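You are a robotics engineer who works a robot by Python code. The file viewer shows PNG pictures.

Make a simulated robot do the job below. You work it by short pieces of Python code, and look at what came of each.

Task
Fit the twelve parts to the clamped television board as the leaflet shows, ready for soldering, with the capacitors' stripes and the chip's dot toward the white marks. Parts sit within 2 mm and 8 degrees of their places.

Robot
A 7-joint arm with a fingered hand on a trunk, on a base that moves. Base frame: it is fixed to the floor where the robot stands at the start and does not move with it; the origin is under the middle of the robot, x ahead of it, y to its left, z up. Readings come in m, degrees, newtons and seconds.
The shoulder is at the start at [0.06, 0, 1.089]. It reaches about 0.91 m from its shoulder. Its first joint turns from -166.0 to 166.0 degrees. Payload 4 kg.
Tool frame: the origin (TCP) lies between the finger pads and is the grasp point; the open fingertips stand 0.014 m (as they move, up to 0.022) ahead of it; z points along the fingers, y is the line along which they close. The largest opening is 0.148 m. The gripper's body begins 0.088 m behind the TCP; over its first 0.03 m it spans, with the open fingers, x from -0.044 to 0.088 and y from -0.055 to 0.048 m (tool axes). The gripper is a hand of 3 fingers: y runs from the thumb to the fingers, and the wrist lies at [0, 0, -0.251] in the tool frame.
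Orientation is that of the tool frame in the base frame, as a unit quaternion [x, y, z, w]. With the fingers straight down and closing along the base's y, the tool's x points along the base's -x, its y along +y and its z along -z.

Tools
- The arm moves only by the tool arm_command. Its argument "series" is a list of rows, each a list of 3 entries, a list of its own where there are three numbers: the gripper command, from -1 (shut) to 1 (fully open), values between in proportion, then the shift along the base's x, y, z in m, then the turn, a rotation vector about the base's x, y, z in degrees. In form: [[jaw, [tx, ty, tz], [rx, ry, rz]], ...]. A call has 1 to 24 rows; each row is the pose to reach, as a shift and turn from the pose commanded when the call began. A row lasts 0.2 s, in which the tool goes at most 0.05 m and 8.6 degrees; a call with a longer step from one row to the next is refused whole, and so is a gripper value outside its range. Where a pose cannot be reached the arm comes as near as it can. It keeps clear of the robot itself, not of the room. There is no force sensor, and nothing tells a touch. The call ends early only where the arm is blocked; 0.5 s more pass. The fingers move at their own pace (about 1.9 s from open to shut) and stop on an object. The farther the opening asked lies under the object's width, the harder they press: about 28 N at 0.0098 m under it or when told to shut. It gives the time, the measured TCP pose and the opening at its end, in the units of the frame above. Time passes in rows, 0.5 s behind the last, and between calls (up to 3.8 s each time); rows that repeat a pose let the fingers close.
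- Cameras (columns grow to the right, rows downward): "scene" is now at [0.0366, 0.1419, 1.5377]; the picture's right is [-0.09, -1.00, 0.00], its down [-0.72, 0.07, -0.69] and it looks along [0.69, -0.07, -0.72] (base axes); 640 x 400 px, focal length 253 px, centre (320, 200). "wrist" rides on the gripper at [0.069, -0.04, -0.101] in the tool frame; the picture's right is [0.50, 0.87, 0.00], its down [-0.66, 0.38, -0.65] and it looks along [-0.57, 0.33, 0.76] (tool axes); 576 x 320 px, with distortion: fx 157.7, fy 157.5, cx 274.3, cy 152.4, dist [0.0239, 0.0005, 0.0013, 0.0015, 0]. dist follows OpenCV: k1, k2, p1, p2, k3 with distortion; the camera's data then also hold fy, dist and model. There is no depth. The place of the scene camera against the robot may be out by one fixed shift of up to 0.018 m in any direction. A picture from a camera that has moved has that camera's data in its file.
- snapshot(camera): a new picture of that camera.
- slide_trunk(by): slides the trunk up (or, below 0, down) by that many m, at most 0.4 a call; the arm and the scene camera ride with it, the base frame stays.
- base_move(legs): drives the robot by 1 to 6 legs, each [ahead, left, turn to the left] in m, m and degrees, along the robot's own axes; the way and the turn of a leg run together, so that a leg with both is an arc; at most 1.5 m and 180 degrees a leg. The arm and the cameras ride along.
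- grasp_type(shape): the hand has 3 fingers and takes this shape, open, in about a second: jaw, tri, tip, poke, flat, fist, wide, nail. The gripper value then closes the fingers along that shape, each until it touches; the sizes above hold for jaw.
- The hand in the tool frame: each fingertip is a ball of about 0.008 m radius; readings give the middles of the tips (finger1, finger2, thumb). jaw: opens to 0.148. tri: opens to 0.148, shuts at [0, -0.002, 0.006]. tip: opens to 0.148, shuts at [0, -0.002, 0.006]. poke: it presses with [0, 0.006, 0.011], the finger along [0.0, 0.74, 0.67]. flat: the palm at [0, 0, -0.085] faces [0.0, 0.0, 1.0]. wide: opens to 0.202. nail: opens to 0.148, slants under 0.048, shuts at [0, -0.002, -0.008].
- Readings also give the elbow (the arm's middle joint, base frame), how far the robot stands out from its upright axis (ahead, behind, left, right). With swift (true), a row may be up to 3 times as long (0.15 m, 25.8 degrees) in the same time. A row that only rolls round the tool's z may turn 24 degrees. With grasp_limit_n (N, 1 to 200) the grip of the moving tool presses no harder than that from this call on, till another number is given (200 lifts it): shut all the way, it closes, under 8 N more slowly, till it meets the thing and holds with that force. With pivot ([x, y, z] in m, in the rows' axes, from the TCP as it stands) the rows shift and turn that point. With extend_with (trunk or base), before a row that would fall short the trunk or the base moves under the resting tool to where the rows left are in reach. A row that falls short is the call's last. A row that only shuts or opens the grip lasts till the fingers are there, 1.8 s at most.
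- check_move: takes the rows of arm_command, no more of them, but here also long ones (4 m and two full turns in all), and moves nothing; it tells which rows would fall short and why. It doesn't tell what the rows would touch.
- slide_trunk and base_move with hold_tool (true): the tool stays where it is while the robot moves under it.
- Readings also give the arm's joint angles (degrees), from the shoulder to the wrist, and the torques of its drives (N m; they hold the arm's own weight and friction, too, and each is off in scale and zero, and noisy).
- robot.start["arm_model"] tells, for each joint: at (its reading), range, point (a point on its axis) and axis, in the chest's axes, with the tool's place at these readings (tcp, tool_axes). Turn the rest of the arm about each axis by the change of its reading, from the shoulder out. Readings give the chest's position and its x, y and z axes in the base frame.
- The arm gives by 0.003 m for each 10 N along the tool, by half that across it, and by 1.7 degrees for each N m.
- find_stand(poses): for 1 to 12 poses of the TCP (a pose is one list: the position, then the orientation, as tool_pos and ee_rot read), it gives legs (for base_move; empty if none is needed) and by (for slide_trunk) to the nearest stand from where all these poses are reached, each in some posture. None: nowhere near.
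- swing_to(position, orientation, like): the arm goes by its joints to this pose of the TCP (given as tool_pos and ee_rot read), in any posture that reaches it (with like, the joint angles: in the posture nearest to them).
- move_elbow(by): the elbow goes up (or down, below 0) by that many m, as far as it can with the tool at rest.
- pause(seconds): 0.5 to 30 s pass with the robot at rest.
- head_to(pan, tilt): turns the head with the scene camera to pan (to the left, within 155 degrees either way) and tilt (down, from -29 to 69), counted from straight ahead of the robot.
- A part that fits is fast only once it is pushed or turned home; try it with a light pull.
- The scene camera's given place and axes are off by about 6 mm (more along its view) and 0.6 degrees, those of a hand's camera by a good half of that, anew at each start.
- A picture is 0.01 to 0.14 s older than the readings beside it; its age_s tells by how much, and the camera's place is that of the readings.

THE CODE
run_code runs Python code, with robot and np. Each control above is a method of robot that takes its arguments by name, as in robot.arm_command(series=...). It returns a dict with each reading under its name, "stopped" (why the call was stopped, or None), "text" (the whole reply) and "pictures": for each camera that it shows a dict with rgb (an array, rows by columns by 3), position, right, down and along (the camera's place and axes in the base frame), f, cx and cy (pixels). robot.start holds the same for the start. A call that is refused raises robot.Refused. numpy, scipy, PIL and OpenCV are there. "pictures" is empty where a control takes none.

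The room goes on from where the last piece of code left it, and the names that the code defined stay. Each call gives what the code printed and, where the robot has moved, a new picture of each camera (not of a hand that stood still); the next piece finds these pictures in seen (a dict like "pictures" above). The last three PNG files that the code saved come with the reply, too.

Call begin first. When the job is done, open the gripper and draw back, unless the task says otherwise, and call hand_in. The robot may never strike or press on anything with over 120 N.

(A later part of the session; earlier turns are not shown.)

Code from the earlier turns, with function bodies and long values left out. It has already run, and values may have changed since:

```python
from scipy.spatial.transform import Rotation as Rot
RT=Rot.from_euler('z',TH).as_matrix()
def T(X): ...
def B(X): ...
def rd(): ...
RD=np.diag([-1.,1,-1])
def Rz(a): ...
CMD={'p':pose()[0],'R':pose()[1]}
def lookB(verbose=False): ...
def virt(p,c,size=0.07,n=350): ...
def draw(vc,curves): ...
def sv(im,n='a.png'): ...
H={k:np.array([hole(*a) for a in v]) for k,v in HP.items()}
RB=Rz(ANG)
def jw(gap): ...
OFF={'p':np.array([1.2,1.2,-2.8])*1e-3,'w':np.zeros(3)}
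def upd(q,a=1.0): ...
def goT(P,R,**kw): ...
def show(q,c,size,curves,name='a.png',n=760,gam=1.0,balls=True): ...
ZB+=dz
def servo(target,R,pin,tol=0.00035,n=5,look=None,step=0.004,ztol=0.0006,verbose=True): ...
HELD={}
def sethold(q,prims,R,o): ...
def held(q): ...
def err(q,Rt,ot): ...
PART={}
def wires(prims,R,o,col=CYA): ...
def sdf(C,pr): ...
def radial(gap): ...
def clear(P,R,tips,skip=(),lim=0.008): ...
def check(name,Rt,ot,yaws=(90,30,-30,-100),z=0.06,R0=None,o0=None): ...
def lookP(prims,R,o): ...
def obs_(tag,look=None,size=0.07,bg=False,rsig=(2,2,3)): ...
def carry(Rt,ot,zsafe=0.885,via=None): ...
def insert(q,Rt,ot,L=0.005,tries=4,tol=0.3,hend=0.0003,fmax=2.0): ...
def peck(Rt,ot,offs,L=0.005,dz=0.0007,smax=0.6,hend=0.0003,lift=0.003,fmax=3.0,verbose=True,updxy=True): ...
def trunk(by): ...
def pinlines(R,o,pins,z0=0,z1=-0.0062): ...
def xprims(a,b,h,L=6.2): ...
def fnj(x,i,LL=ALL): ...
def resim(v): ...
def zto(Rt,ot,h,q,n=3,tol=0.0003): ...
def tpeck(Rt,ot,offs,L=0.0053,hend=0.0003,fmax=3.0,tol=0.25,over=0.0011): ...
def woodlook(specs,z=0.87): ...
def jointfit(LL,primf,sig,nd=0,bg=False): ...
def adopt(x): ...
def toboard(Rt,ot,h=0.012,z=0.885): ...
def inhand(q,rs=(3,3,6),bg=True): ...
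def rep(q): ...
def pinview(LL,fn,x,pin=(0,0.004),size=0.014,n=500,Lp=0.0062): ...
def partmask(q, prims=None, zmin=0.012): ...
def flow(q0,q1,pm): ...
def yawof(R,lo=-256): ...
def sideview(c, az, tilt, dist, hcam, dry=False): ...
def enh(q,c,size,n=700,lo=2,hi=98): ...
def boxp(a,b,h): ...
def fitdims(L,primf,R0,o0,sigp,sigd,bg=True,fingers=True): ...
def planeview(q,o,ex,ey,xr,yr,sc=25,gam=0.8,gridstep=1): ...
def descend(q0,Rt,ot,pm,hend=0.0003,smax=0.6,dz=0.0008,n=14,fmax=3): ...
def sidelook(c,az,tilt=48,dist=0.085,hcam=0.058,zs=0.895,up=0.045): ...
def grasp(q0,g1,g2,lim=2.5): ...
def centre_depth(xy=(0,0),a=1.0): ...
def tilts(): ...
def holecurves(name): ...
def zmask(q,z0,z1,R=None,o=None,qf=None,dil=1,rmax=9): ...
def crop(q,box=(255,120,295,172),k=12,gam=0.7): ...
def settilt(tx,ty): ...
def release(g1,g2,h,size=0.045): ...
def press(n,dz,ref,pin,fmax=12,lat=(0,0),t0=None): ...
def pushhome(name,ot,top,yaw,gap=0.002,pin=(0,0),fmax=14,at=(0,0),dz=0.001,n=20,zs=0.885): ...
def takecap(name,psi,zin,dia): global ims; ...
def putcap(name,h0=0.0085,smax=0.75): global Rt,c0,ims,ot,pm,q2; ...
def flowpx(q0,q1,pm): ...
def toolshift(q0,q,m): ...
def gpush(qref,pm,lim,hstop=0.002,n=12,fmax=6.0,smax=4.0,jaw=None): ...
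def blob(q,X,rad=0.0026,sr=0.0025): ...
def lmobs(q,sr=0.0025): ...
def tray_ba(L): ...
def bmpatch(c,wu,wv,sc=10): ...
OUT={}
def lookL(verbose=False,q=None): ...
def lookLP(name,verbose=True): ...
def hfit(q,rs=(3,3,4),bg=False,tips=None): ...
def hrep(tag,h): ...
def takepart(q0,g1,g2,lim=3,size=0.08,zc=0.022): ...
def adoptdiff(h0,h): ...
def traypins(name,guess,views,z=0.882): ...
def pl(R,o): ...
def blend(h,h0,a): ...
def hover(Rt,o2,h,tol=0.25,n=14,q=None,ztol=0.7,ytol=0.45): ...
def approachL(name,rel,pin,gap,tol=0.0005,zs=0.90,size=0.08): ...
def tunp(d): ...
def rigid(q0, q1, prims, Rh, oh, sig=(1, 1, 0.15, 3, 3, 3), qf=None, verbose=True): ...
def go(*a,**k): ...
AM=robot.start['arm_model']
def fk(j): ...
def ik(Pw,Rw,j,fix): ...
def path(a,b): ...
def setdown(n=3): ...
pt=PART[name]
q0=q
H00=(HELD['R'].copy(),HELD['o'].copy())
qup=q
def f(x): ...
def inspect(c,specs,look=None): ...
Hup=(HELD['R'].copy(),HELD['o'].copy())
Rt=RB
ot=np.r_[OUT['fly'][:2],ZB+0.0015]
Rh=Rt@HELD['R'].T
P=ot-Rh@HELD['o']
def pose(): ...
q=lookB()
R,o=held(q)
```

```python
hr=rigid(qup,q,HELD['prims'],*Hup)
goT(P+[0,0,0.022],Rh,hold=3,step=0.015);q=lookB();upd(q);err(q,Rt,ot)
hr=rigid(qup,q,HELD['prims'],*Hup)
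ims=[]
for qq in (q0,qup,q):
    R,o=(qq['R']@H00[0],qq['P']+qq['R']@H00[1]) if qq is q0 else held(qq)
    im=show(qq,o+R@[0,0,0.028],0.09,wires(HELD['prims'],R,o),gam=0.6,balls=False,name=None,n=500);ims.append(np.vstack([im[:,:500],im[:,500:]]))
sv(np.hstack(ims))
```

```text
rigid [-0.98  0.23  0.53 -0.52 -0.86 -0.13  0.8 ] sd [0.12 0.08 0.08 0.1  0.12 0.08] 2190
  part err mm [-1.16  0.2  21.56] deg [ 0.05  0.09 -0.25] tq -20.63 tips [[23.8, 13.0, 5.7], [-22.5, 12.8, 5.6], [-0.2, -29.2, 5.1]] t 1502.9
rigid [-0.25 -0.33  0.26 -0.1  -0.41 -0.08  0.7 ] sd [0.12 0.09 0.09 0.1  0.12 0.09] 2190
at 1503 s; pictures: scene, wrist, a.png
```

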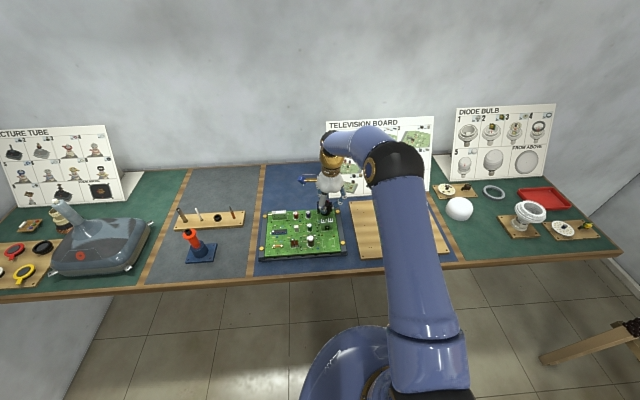

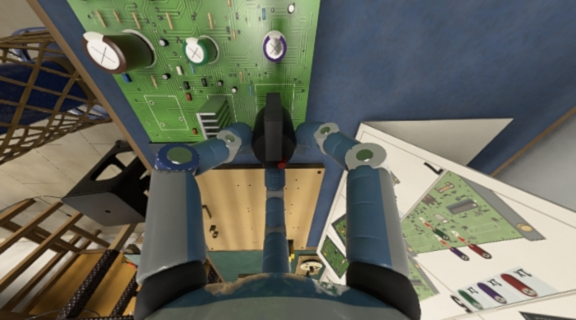

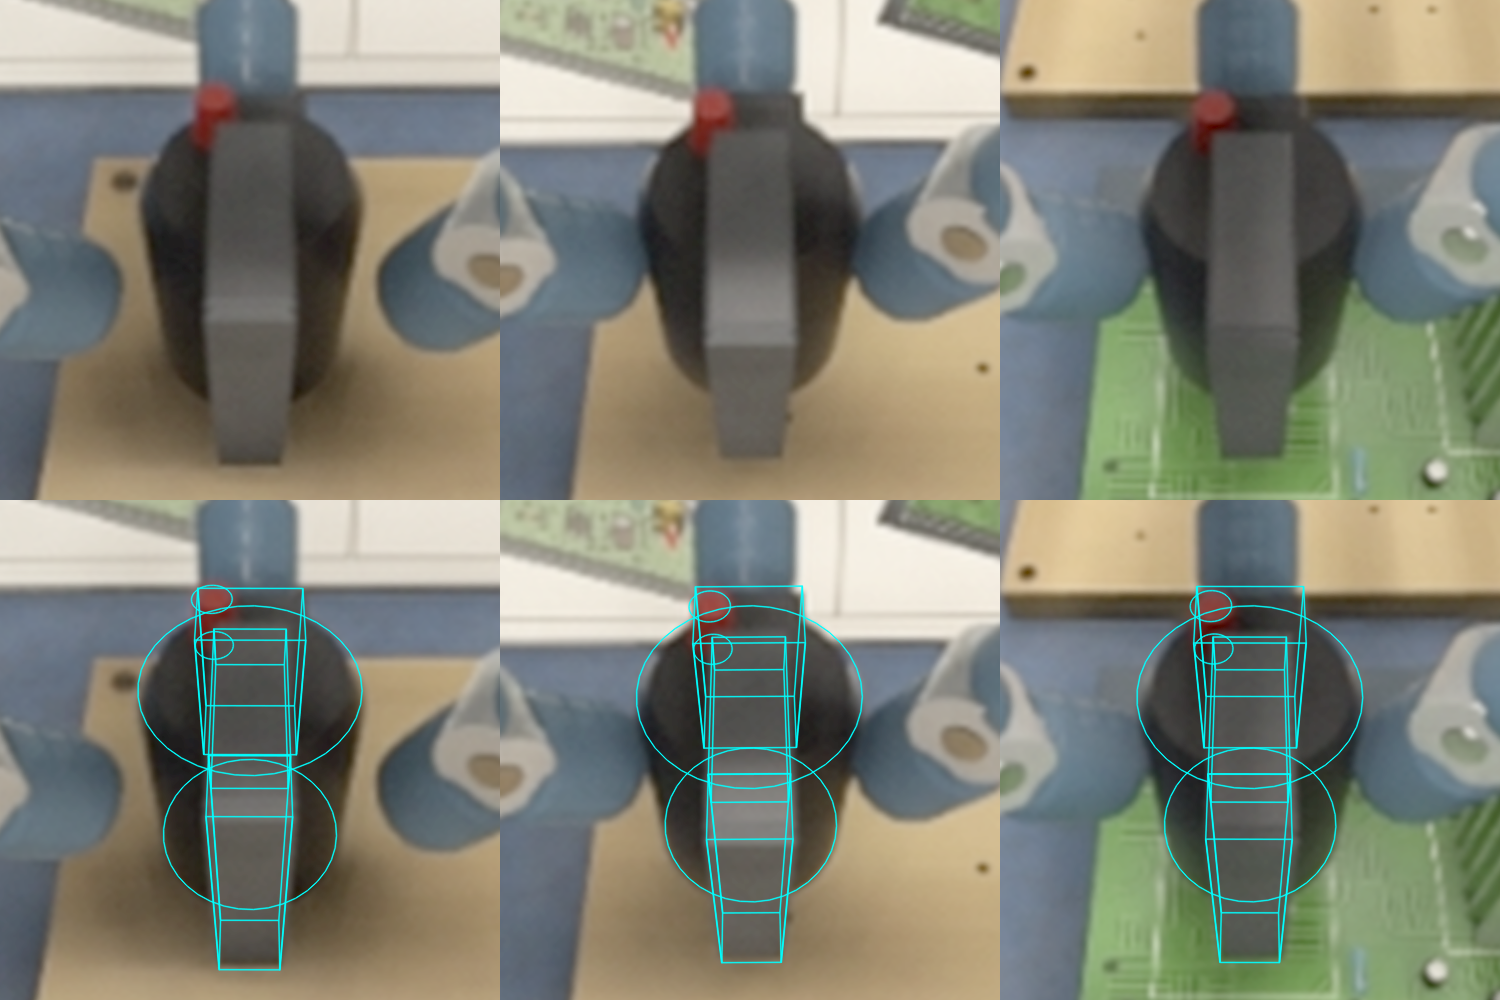

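```python
q=hover(Rt,ot,0.0083,q=q,tol=0.3);q2=q;pm=partmask(q2,zmin=0.03);print(len(pm[0]))
q=descend(q2,Rt,ot,pm)
R,o=held(q);show(q,o+[0,0,0.02],0.10,wires(HELD['prims'],R,o),gam=0.7,balls=False,n=700);
```

```text
hover [-0.02  0.16  8.87] [ 0.1  0.  -0.2] moves 6
2214
   [0.02 0.25 7.59] yaw -0.2 flow [0.03 0.03] dtq -0.3 24
   [0.27 0.27 6.52] yaw -0.3 flow [ 0.02 -0.02] dtq -0.5 25
   [-0.06  0.4   6.09] yaw -0.3 flow [-0.24 -0.33] dtq 0.2 22
   [0.08 0.6  5.2 ] yaw -0.3 flow [-0.2  -0.34] dtq -0.3 24
   [0.28 0.64 4.01] yaw -0.3 flow [-0.23 -0.34] dtq -0.4 24
   [-0.27  0.05  4.17] yaw -0.3 flow [-0.15 -0.35] dtq 0.2 24
   [0.15 0.31 2.53] yaw -0.3 flow [-0.25 -0.34] dtq -0.4 25
   [0.3  0.41 1.54] yaw -0.2 flow [-0.22 -0.33] dtq -0.6 22
   [-0.24  0.51  1.23] yaw -0.3 flow [ 0.08 -0.39] dtq 0.1 25
   [0.05 0.52 0.73] yaw -0.2 flow [ 0.77 -0.24] dtq 1.4 26
at 1514 s; pictures: scene, wrist, a.png
```

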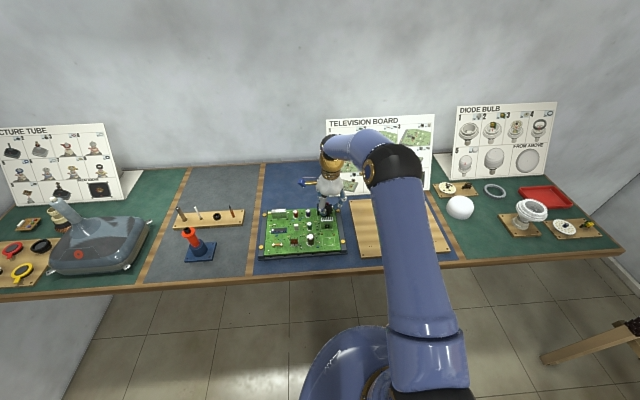

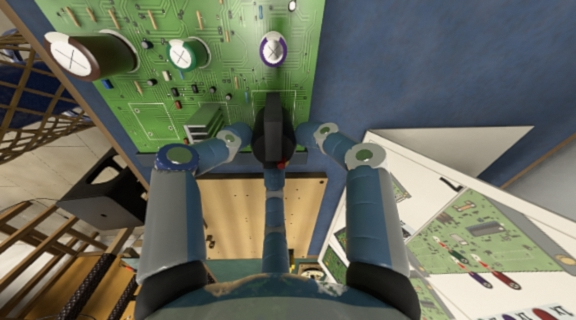

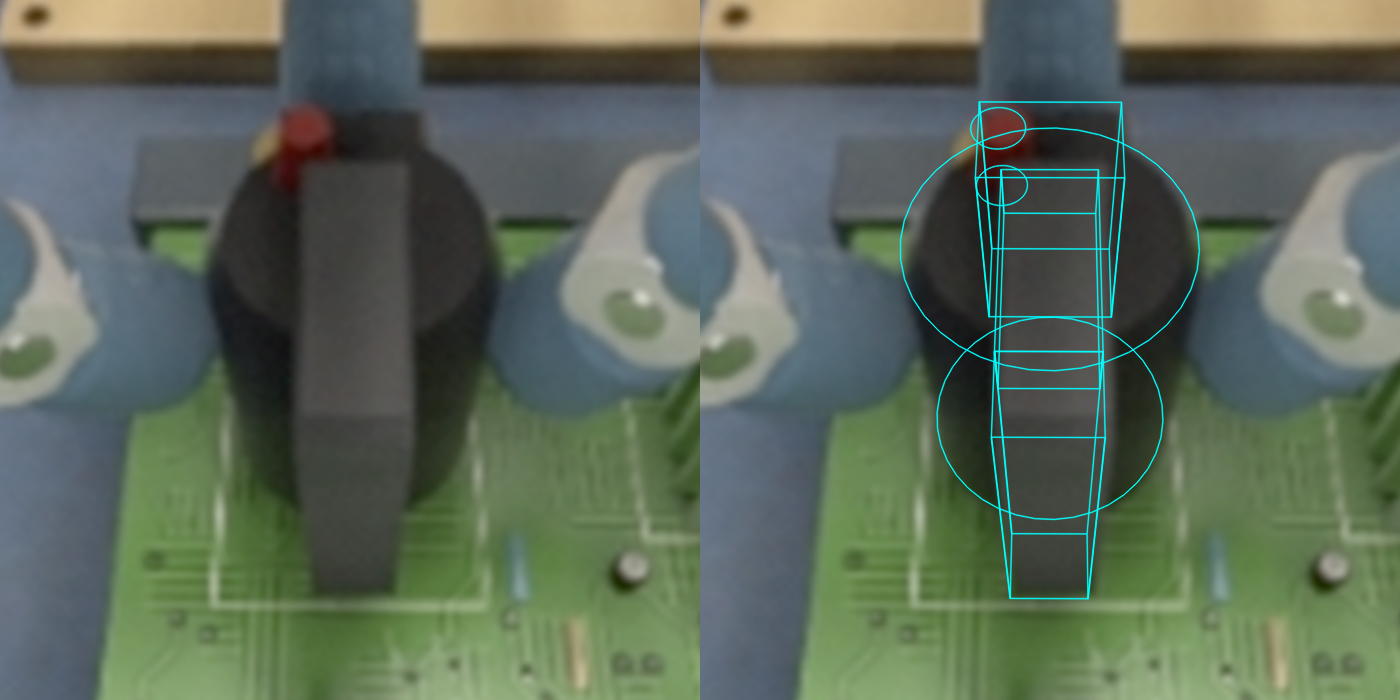

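```python
setdown(1)
qb=release(0.044,0.048,0.0008,size=0.10)
print(rd()['fingertips'],clear(qb['P'],qb['R'],qb['tips'],['fly'],lim=0.012))
```

```text
[0.24 0.45 0.17] [ 1.42 -0.28] 2.3
rel1 [ 0.85 -0.31]
rel2 [ 0.45 -0.01]
[[0.0246, 0.0133, 0.0037], [-0.0251, 0.0125, 0.0054], [0.0001, -0.0311, 0.005]] {('sink', 2): np.float64(5.4)}
at 1517 s; pictures: scene, wrist, a.png
```

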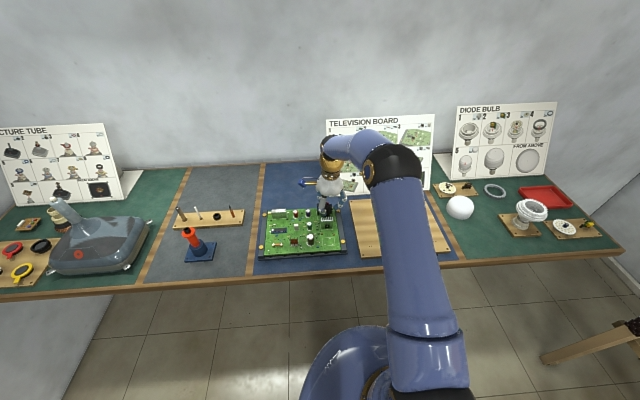

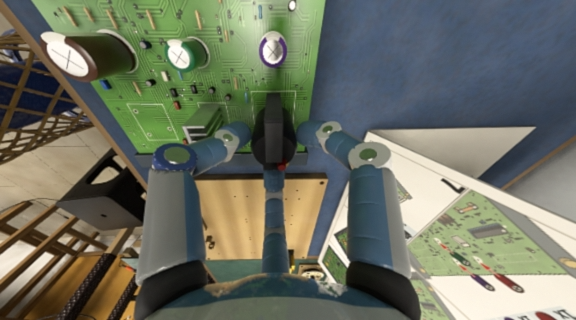

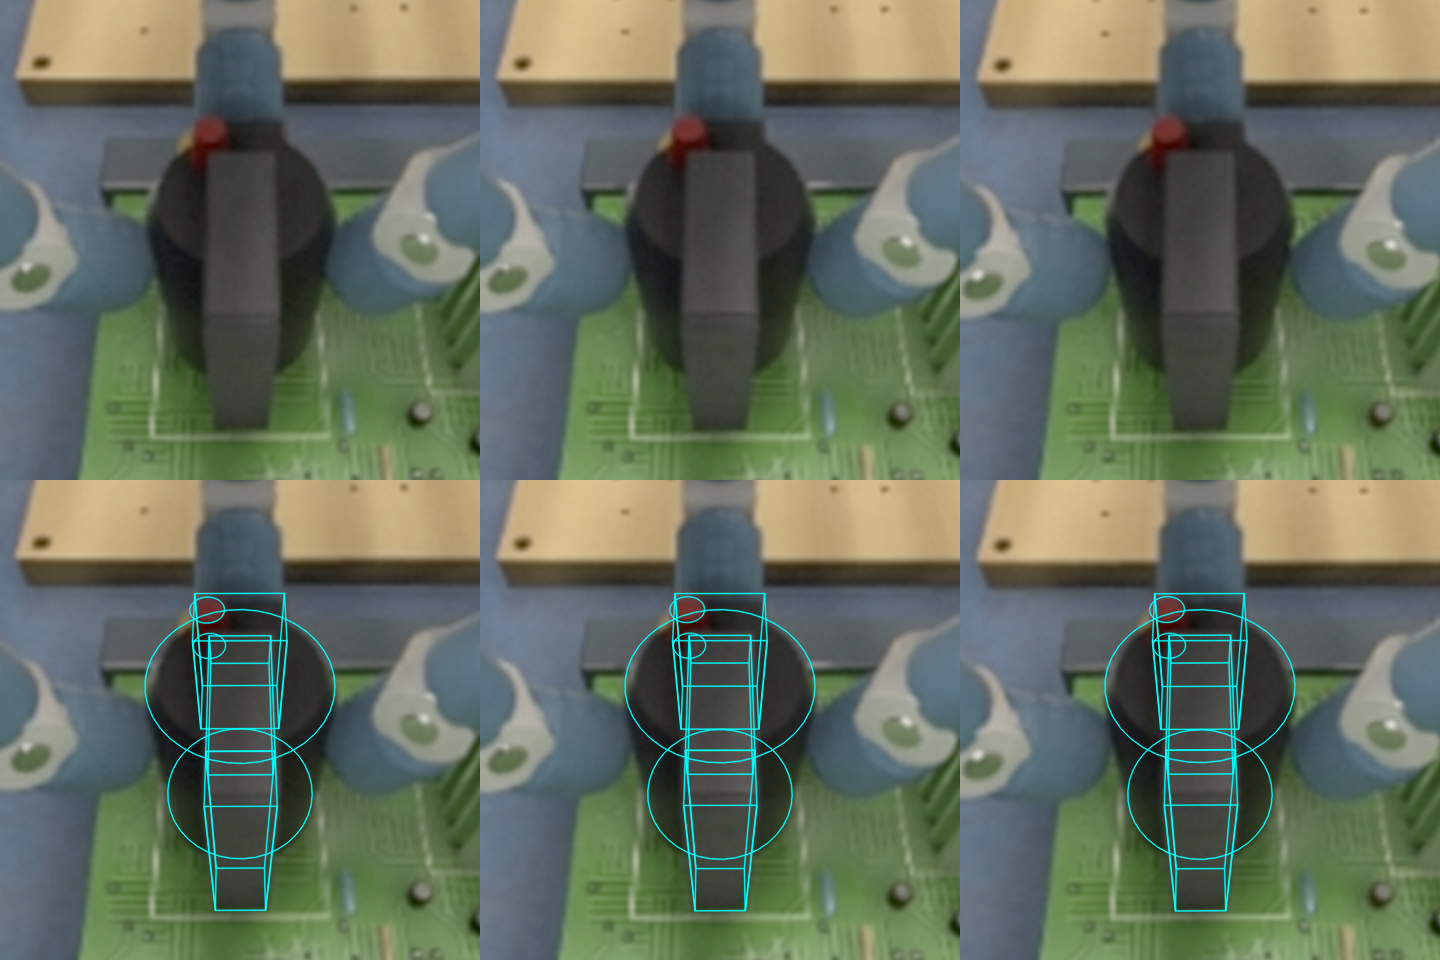

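```python
go(jaw=jw(0.052),hold=2,grasp_limit_n=2)
go(CMD['p']+[0,0,0.012],step=0.003,hold=1)
go(CMD['p']+[0,0,0.05],step=0.008,hold=1)
pt['R'],pt['o']=Rt,ot.copy()
go(jaw=0.6,hold=0)
L=check('fly',Rt,ot,yaws=(-120,-30,50),z=0.10)
sv(np.vstack([np.hstack([virt(q,ot+[0,0,0.025],0.10,500)['rgb'] for q in L]),np.hstack([draw(virt(q,ot+[0,0,0.025],0.10,500),wires(pt['prims'],Rt,ot)) for q in L])]))
```

```text
fit [-0.5   0.11 -0.81  0.49  0.72  0.28] sd [0.12 0.17 0.15 0.25 0.18 0.31] rms 7.26 it 1
fly offset mm [-0.5   0.11 -0.31] deg [0.5 0.7 0.3] [25, 21, 22]
at 1530 s; pictures: scene, wrist, a.png
```

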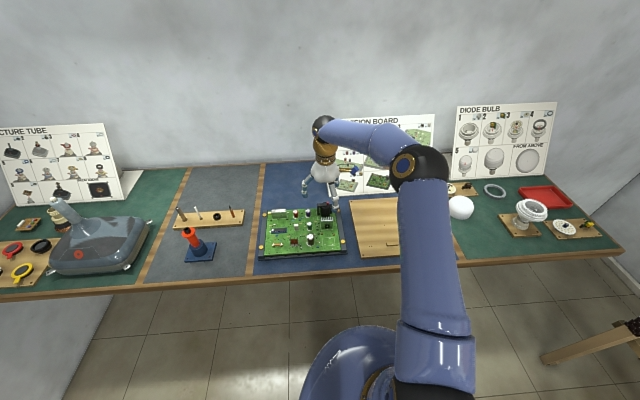

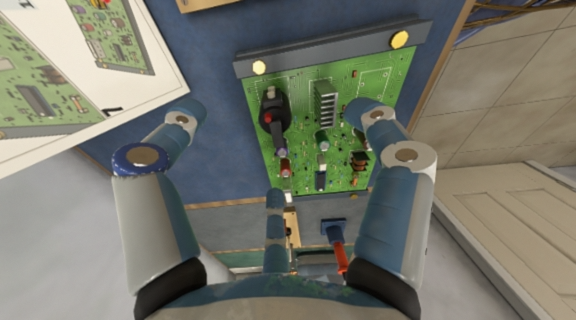

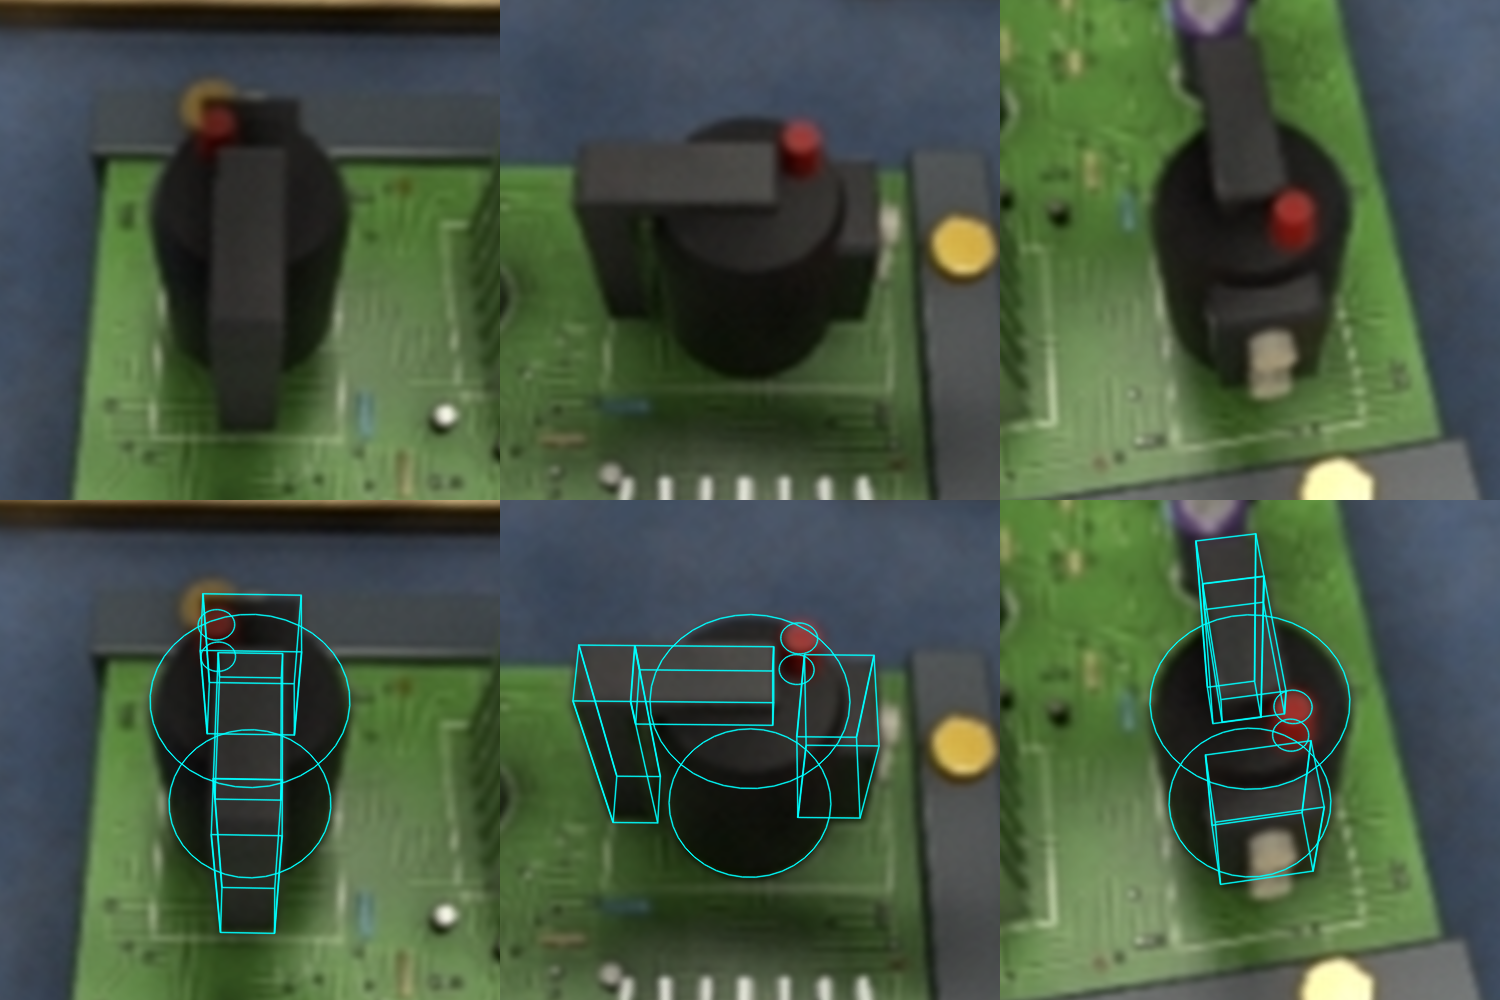

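```python
pt['R'],pt['o']=Rt,ot.copy()
Lp=pushhome('fly',ot,0.0542,78,gap=0.001,pin=(0,-0.0085),at=(-0.0015,0.001),fmax=14)
print(rd()['joint angles'])
go(jaw=0.6,hold=0)
L=check('fly',Rt,ot,yaws=(50,-30,-120),z=0.10)
sv(np.vstack([np.hstack([virt(q,ot+[0,0,0.025],0.10,500)['rgb'] for q in L]),np.hstack([draw(virt(q,ot+[0,0,0.025],0.10,500),wires(pt['prims'],Rt,ot)) for q in L])]))
```

```text
clear {}
  err mm [ 1.47  0.12 -1.75] deg [-0.16  0.23  0.28] n 18 tq -18.27 -4.12
  err mm [ 0.01 -0.82 -0.68] deg [-0.09  0.14  0.16] n 20 tq -17.87 -4.39
  err mm [0.15 0.48 0.98] deg [ 0.4   0.02 -0.35] n 20 tq -18.26 -4.28
  pos [-0.73  0.69  3.38] lag [-0.8  0.4 -0.6] F~ -0.2 n 24
  pos [-0.6  -0.12  2.34] lag [-1.  -0.1 -0.6] F~ -0.4 n 19
  pos [ 0.04 -0.36  2.09] lag [-0.6 -0.4  0.1] F~ 1.1 n 19
  pos [ 0.85 -0.48  1.64] lag [ 0.3 -0.5  0.7] F~ 3.3 n 22
  pos [ 0.76 -0.49  1.76] lag [ 0.5 -0.7  1.8] F~ 4.2 n 23
  pos [ 0.69 -0.22  1.61] lag [ 0.7 -0.6  2.6] F~ 8.5 n 21
  pos [ 0.68 -0.39  1.69] lag [ 0.9 -0.9  3.7] F~ 9.0 n 21
  pos [ 0.75 -0.33  1.26] lag [ 1.2 -1.   4.2] F~ 12.5 n 20
  pos [ 0.63 -0.36  1.25] lag [ 1.4 -1.1  5.2] F~ 14.9 n 22
[17.1, 58.3, 50.1, 68.5, -43.0, 71.4, -135.2]
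fit [-0.49  0.06 -0.76  0.44  0.68  0.27] sd [0.13 0.17 0.14 0.24 0.19 0.3 ] rms 7.44 it 2
fly offset mm [-0.49  0.06 -0.26] deg [0.4 0.7 0.3] [24, 20, 22]
at 1557 s; pictures: scene, wrist, a.png
```

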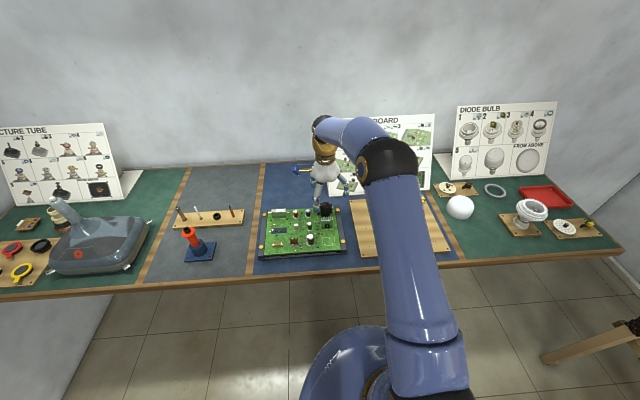

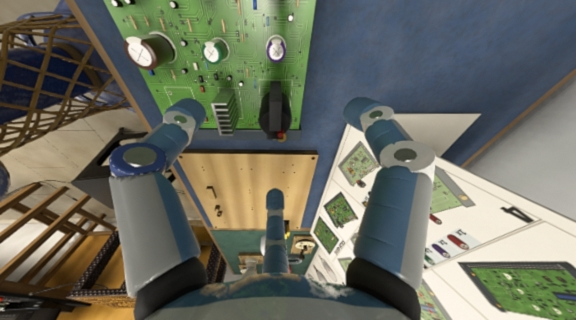

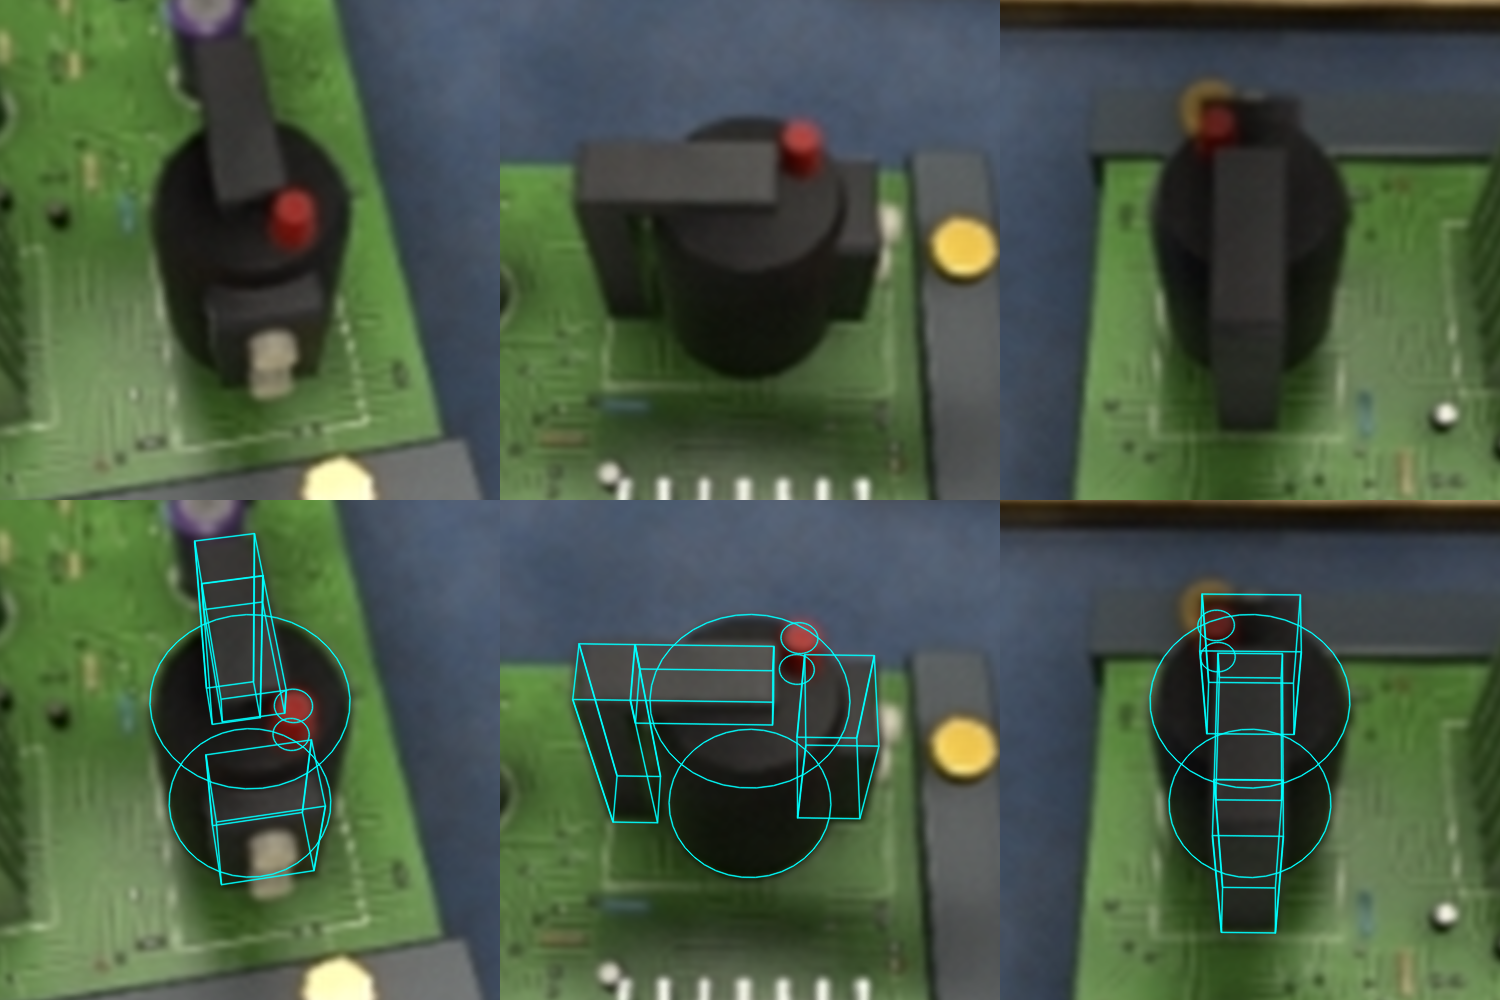

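```python
name='trafo'; pt=PART[name]; pr=pt['prims']
from scipy.optimize import brentq
def touch(psi,c,z=0.024,rb=0.008):
    out=[]
    for a in(150+psi,30+psi,-90+psi):
        e=np.array([np.cos(np.radians(a)),np.sin(np.radians(a)),0])
        g=lambda r:min(sdf((np.r_[c,z]+r*e)[None],p_)[0] for p_ in pr[:4])-rb
        out.append(brentq(g,0.005,0.05))
    return (np.array(out)*1e3).round(1)
for cx in(0,0.001,0.0014,0.002,0.003): print(cx,touch(30,[cx,0]),touch(150,[cx,0]))
Rt=RB;ot=np.r_[OUT['trafo'][:2],ZB+0.0016]
for psi in(30,150):
    Rh=Rt@Rz(psi)@RD
    for zb in(0.024,0.026):
        P=ot+Rt@[0.002,0,zb+0.006]
        print(psi,zb,[clear(P,Rh,radial(g),['trafo'],lim=0.015) for g in(0.032,0.040)])
print(AM['range'])
j0=np.array(rd()['joint angles'])
for psi,ys in((30,(-150.8,29.2)),(150,(-30.8,-210.8))):
    for Pw,y in(([0.838,-0.35,0.806],ys[0]),([0.838,-0.35,0.86],ys[0]),([0.694,0.015,0.82],ys[1])):
        j=j0.copy();j[6]=-y-78
        x,e=ik(Pw,Rz(y)@RD,j,{2:20});print(psi,Pw,x.round(0),round(e,3))
```

```text
0 [21.6 25.8 25.8] [25.8 21.6 25.8]
0.001 [22.6 24.6 24.6] [24.6 22.6 24.6]
0.0014 [23.  24.2 24.2] [24.2 23.  24.2]
0.002 [23.6 24.2 24.2] [24.2 23.6 24.2]
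0.003 [24.6 24.  24. ] [24.  24.6 24. ]
30 0.024 [{('big', 1): np.float64(10.4)}, {('big', 1): np.float64(9.3), ('cans', 1): np.float64(13.1)}]
30 0.026 [{('big', 1): np.float64(11.3)}, {('big', 1): np.float64(10.0), ('cans', 1): np.float64(14.8)}]
150 0.024 [{('big', 2): np.float64(10.4)}, {('big', 2): np.float64(9.3), ('cans', 2): np.float64(13.1)}]
150 0.026 [{('big', 2): np.float64(11.3)}, {('big', 2): np.float64(10.0), ('cans', 2): np.float64(14.8)}]
[[-164.0, 164.0], [-84.0, 118.0], [-147.0, 147.0], [2.0, 147.0], [-164.0, 164.0], [-115.0, 115.0], [-172.0, 172.0]]
30 [0.838, -0.35, 0.806] [ 27.  84.  20.  13. -20.  83.  38.] 0.319
30 [0.838, -0.35, 0.86] [ 27.  80.  20.  13. -20.  87.  38.] 0.411
30 [0.694, 0.015, 0.82] [  5.  41.  20. 102. -20.  41. -93.] 0.0
150 [0.838, -0.35, 0.806] [ 27.  84.  20.  13. -20.  83. -82.] 0.315
150 [0.838, -0.35, 0.86] [ 27.  80.  20.  13. -20.  87. -82.] 0.406
150 [0.694, 0.015, 0.82] [  5.  41.  20. 102. -20.  41. 147.] 0.0
at 1557 s; pictures: none, as the robot has not moved
```

```python
print(B(np.array([0.838,-0.35,0.806])),rd()['chest position'],AM['point'])
def tryp(Pw,Rw):
    p0_,R0_=pose()
    d=B(np.array(Pw)-p0_);w=B(Rot.from_matrix(Rw@R0_.T).as_rotvec(degrees=True))
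    r=robot.check_move(series=[[0.6,list(map(float,d)),list(map(float,w))]]);return r['text'][:500]
for z in(0.806,0.84,0.87):
    print(z,tryp([0.836,-0.35,z],Rz(-150.8)@RD))
for j3 in(0,20,40,-20):
    j=j0.copy();j[6]=60;j[0]=-10
    x,e=ik([0.836,-0.35,0.806],Rz(-150.8)@RD,j,{2:j3});print(j3,x.round(0),round(e,3))
```

```text
[ 0.9031 -0.096   0.806 ] [0.182, -0.0173, 1.0599] [[0.06, 0.0, -0.1617], [0.06, 0.0, 0.0002], [0.0509, 0.0077, 0.1005], [0.0575, 0.0024, 0.3388], [0.1406, -0.0669, 0.3205], [0.2883, -0.19, 0.2137], [0.2882, -0.19, 0.1437]]
0.806 every row is in reach
fingertips at the last pose, as now bent (base frame): [[0.964, -0.078, 0.8], [0.884, -0.162, 0.8], [0.852, -0.05, 0.8]]
0.84 every row is in reach
fingertips at the last pose, as now bent (base frame): [[0.964, -0.078, 0.834], [0.884, -0.162, 0.834], [0.852, -0.05, 0.834]]
0.87 would fall short: row 1 (row 1: the arm is stretched; short by 0.009 m and 1.0 degrees; no clear posture reaches the last pose from here; it does with the base 0.1 m ahead and 0.0 to the left; it does with the tool turned by [0.0, -15.0, 0.0] degrees about the base axes; with extend_with the robot looks for a place from which the rows are in reach)
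fingertips at the last pose, as now bent (base frame): [[0.964, -0.078, 0.864], [0.884, -0.162, 0.864], [0.852, -0.05, 0.864]]
0 [25. 84.  0. 13. -0. 83. 36.] 0.232
20 [ 27.  84.  20.  13. -20.  83.  38.] 0.232
40 [ 29.  86.  40.  13. -40.  84.  40.] 0.231
-20 [ 23.  84. -20.  13.  20.  83.  34.] 0.232
at 1557 s; pictures: scene, wrist
```

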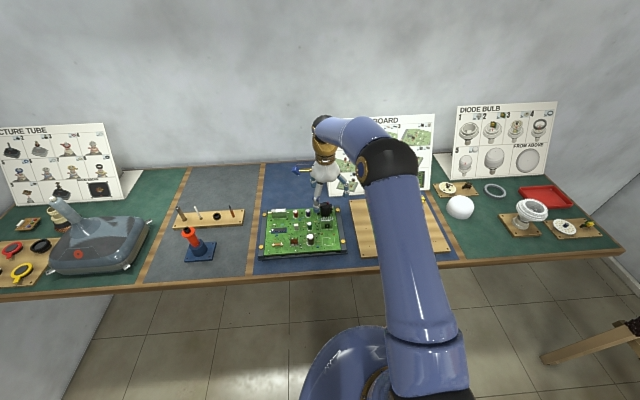

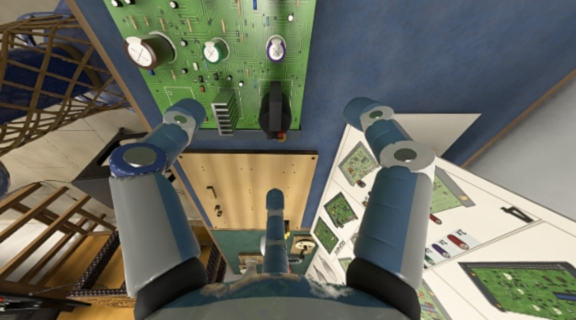

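```python
LEAN=Rot.from_rotvec(np.array([-0.419,-0.908,0])*4.5,degrees=True).as_matrix()
RG=LEAN@pt['R']@Rz(30)@RD;cG=np.array([0.0018,0,0.0235]);PG=np.array([0,0,0.006])-RG.T@pt['R']@cG
P=pt['o']-RG@PG;print(P,PG,RG[:,2],clear(P,RG,radial(0.048),lim=0.02))
Rhb=Rt@pt['R'].T@RG;print('board',clear(ot-Rhb@PG,Rhb,radial(0.040),['trafo'],lim=0.015))
go([0.78,-0.20,0.895],Rz(-150)@RD,jaw=jw(0.048),hold=0,grasp_limit_n=3);print(rd()['joint angles'],rd()['elbow'])
goT([P[0]-0.02,P[1]+0.03,0.865],RG,hold=0);print(rd()['joint angles'])
goT(P+[0,0,0.042],RG,hold=3,step=0.02);q=lookL(True);upd(q,0.7);print(rd()['joint angles'],rd()['elbow'])
q=lookLP(name)
show(q,pt['o']+[0,0,0.018],0.09,wires(pr,pt['R'],pt['o']),gam=0.75,balls=False,n=700);
```

```text
[ 0.8362 -0.3496  0.8052] [ 0.0005 -0.0006  0.0296] [ 0.0712 -0.0329 -0.9969] {('trafo', 0): np.float64(8.1), ('trafo', 1): np.float64(6.7), ('trafo', 2): np.float64(6.7)}
board {('big', 1): np.float64(10.0), ('cans', 1): np.float64(12.5)}
[17.1, 45.4, 5.9, 74.1, -4.5, 60.7, 49.5] [0.5045, 0.003, 1.2693]
[25.5, 58.6, 4.4, 53.7, -4.1, 63.7, 39.5]
lookL ['red', 'red', 'big', 'scr', 'tuner', 'tuner', 'tuner'] [-0.29  0.01  0.  ] 1.2
[26.4, 69.0, 4.2, 36.2, -4.1, 70.7, 37.3] [0.5622, -0.0542, 1.1476]
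  LP ['red', 'red', 'big', 'scr', 'tuner', 'tuner', 'tuner'] [-0.32  0.01 -0.01] part vs landmarks [ 0.22 -0.11  0.  ] 1.1
at 1561 s; pictures: scene, wrist, a.png
```

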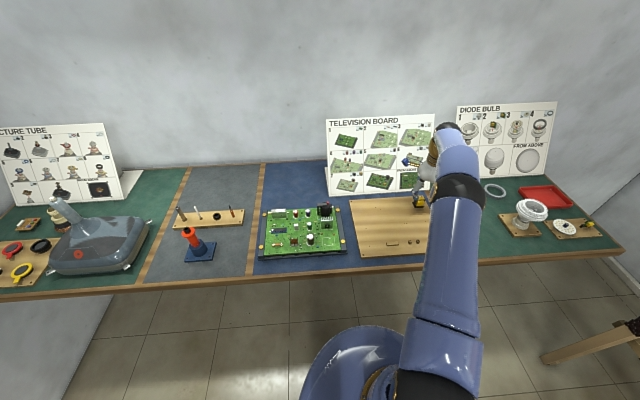

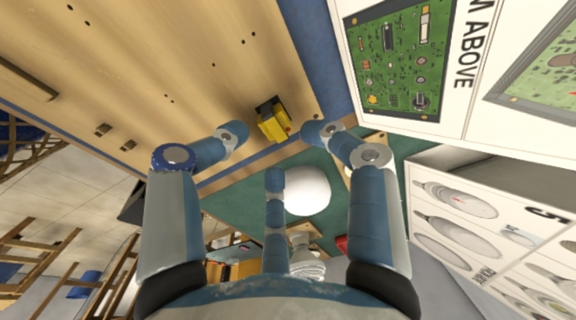

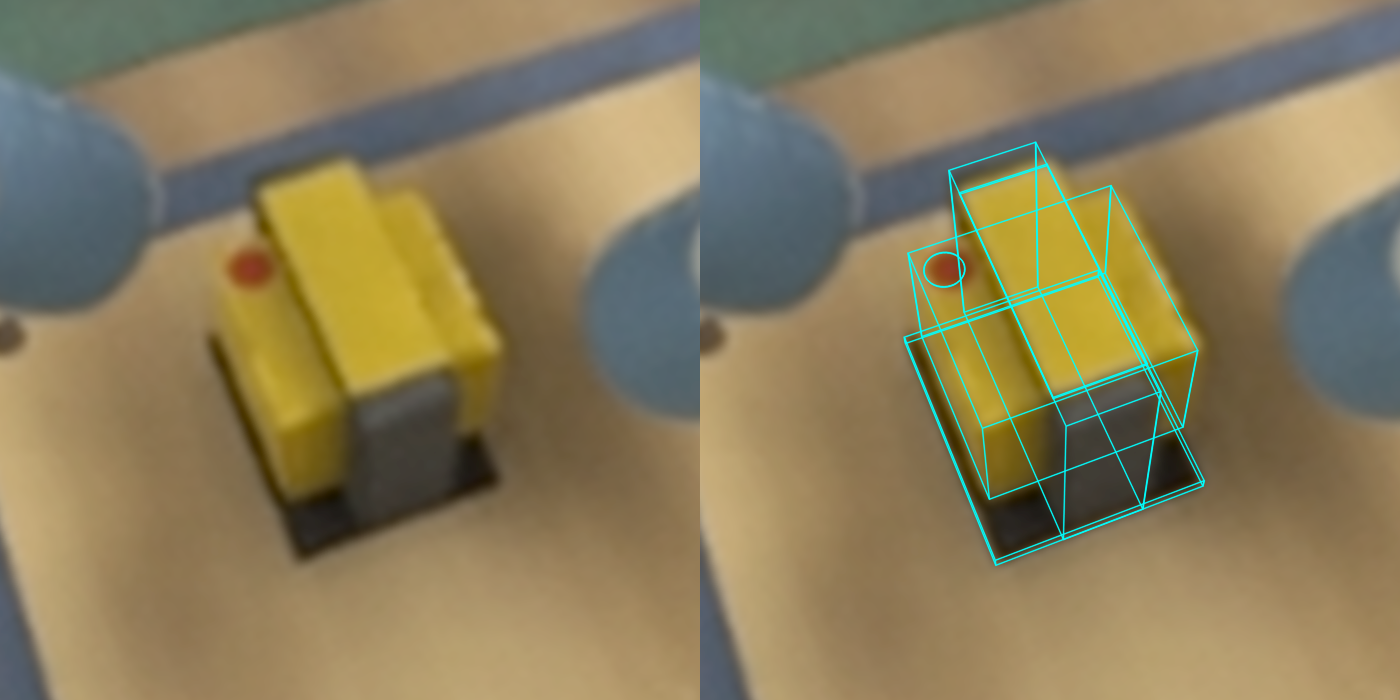

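```python
goT(P+[0,0,0.014],RG,hold=3,step=0.01);q=lookLP(name);upd(q,0.7)
q=servo(pt['o'],RG,PG,tol=0.0005,ztol=0.0012,n=6,look=lambda:lookLP(name));q0=q
sethold(q,pr,pt['R'],pt['o']);HELD['name']=name;H00=(HELD['R'].copy(),HELD['o'].copy());print('in hand',HELD['o']*1e3,rd()['joint angles'])
show(q,pt['o']+[0,0,0.018],0.09,wires(pr,pt['R'],pt['o']),gam=0.75,balls=True,n=700);
```

```text
LP ['red', 'red', 'big', 'tuner', 'tuner', 'tuner'] [ 0.73  0.35 -0.24] part vs landmarks [ 0.22 -0.07  0.  ] 0.9
  LP ['red', 'red', 'tuner', 'tuner', 'tuner'] [-0.13  0.01 -0.1 ] part vs landmarks [ 0.18 -0.2   0.  ] 1.1
  err mm [ 0.87 -0.18  0.56] deg [-0.1  -0.15  0.14] n 5 tq -21.89 -5.65
  LP ['red', 'red', 'tuner', 'tuner', 'tuner'] [0.29 0.03 0.42] part vs landmarks [ 0.18 -0.15  0.  ] 1.0
  err mm [ 0.05 -0.12  0.31] deg [-0.14 -0.13  0.17] n 5 tq -21.38 -6.08
in hand [ 0.4699 -0.7491 29.8567] [26.3, 72.5, 3.9, 36.7, -4.1, 66.3, 37.0]
at 1565 s; pictures: scene, wrist, a.png
```

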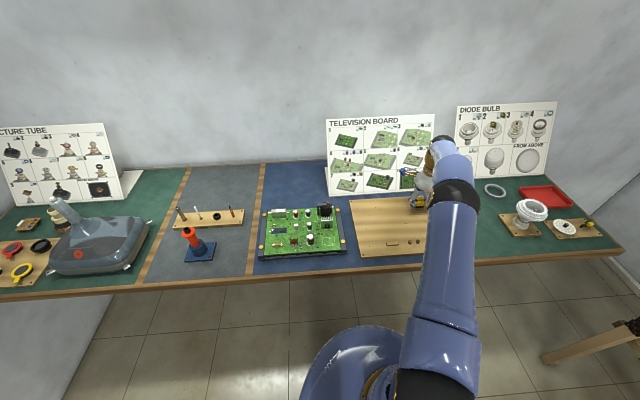

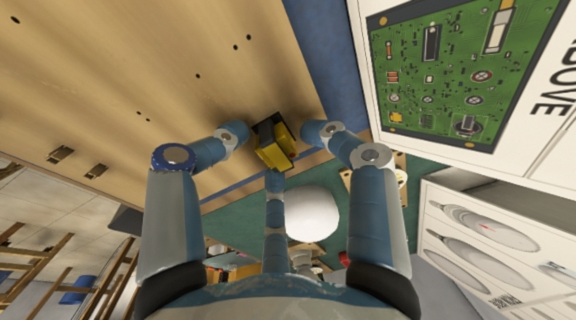

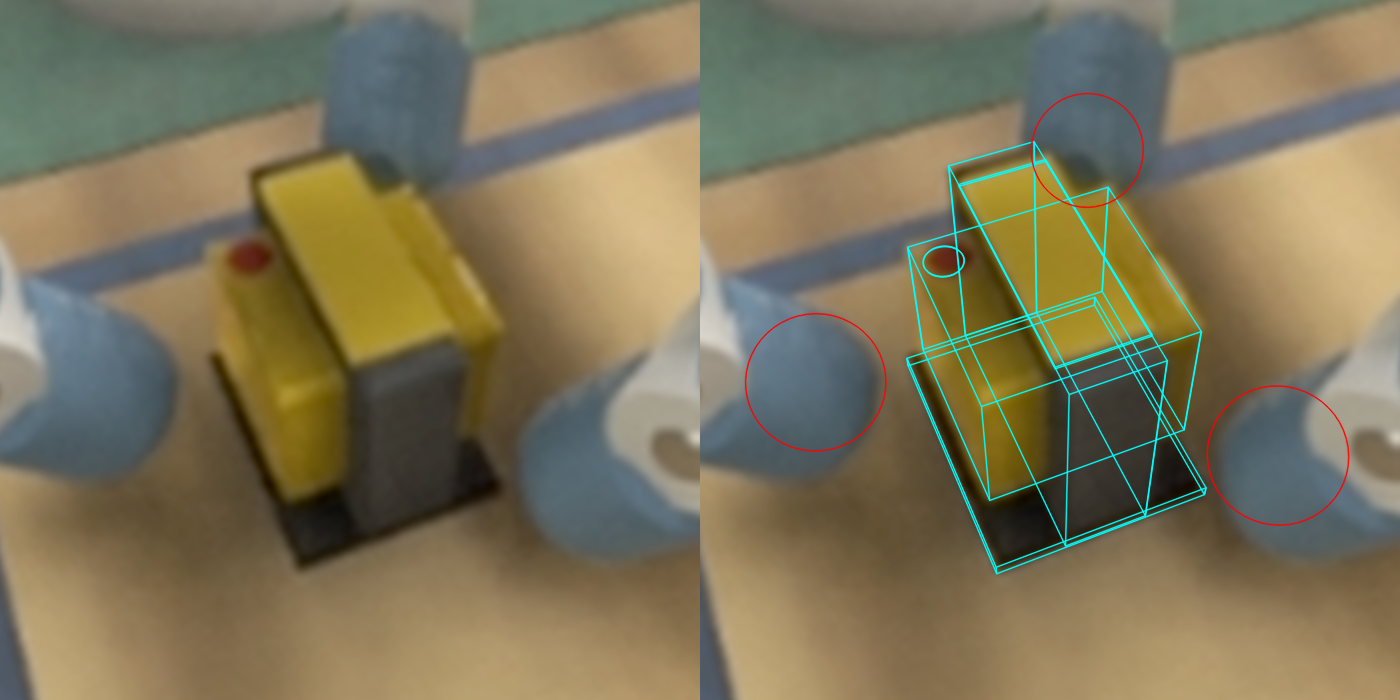

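```python
h0,h,q=takepart(q0,0.038,0.022,lim=5,size=0.09,zc=0.018);qup=q
print(rd()['joint angles'],rd()['finger_gap'])
hr=rigid(q0,qup,pr,*H00,sig=(2,2,.5,5,5,5))
```

```text
before o [ 0.19 -0.24 -0.01] turn [1.46 0.68 0.4 ] rms 8.4 [[19.5, 11.0, 4.4], [-18.5, 11.2, 6.2], [-0.1, -21.3, 5.6]]
closed o [ 0.13 -0.14 -0.  ] turn [ 0.84  0.32 -0.04] rms 8.2 [[19.5, 11.0, 4.4], [-18.5, 11.2, 6.2], [-0.1, -21.3, 5.6]]
gap 0.0297
lift o [ 0.17 -0.12 -0.  ] turn [ 0.73  0.44 -0.03] rms 8.2 [[19.5, 11.0, 4.4], [-18.5, 11.2, 6.2], [-0.1, -21.3, 5.6]]
lift o [ 0.29 -0.02  0.01] turn [0.35 0.52 0.09] rms 8.4 [[19.5, 11.0, 4.4], [-18.5, 11.2, 6.2], [-0.1, -21.3, 5.6]]
up o [0.55 0.02 0.03] turn [1.13 1.93 0.53] rms 8.9 [[19.2, 12.4, 5.0], [-18.5, 11.2, 6.2], [-0.1, -21.3, 5.6]]
[26.4, 69.7, 3.9, 37.0, -3.9, 68.8, 36.9] 0.029
rigid [ 0.55 -0.19 -0.77 -0.08  0.46  0.36  0.99] sd [0.07 0.07 0.13 0.08 0.07 0.09] 1364
at 1572 s; pictures: scene, wrist, a.png
```

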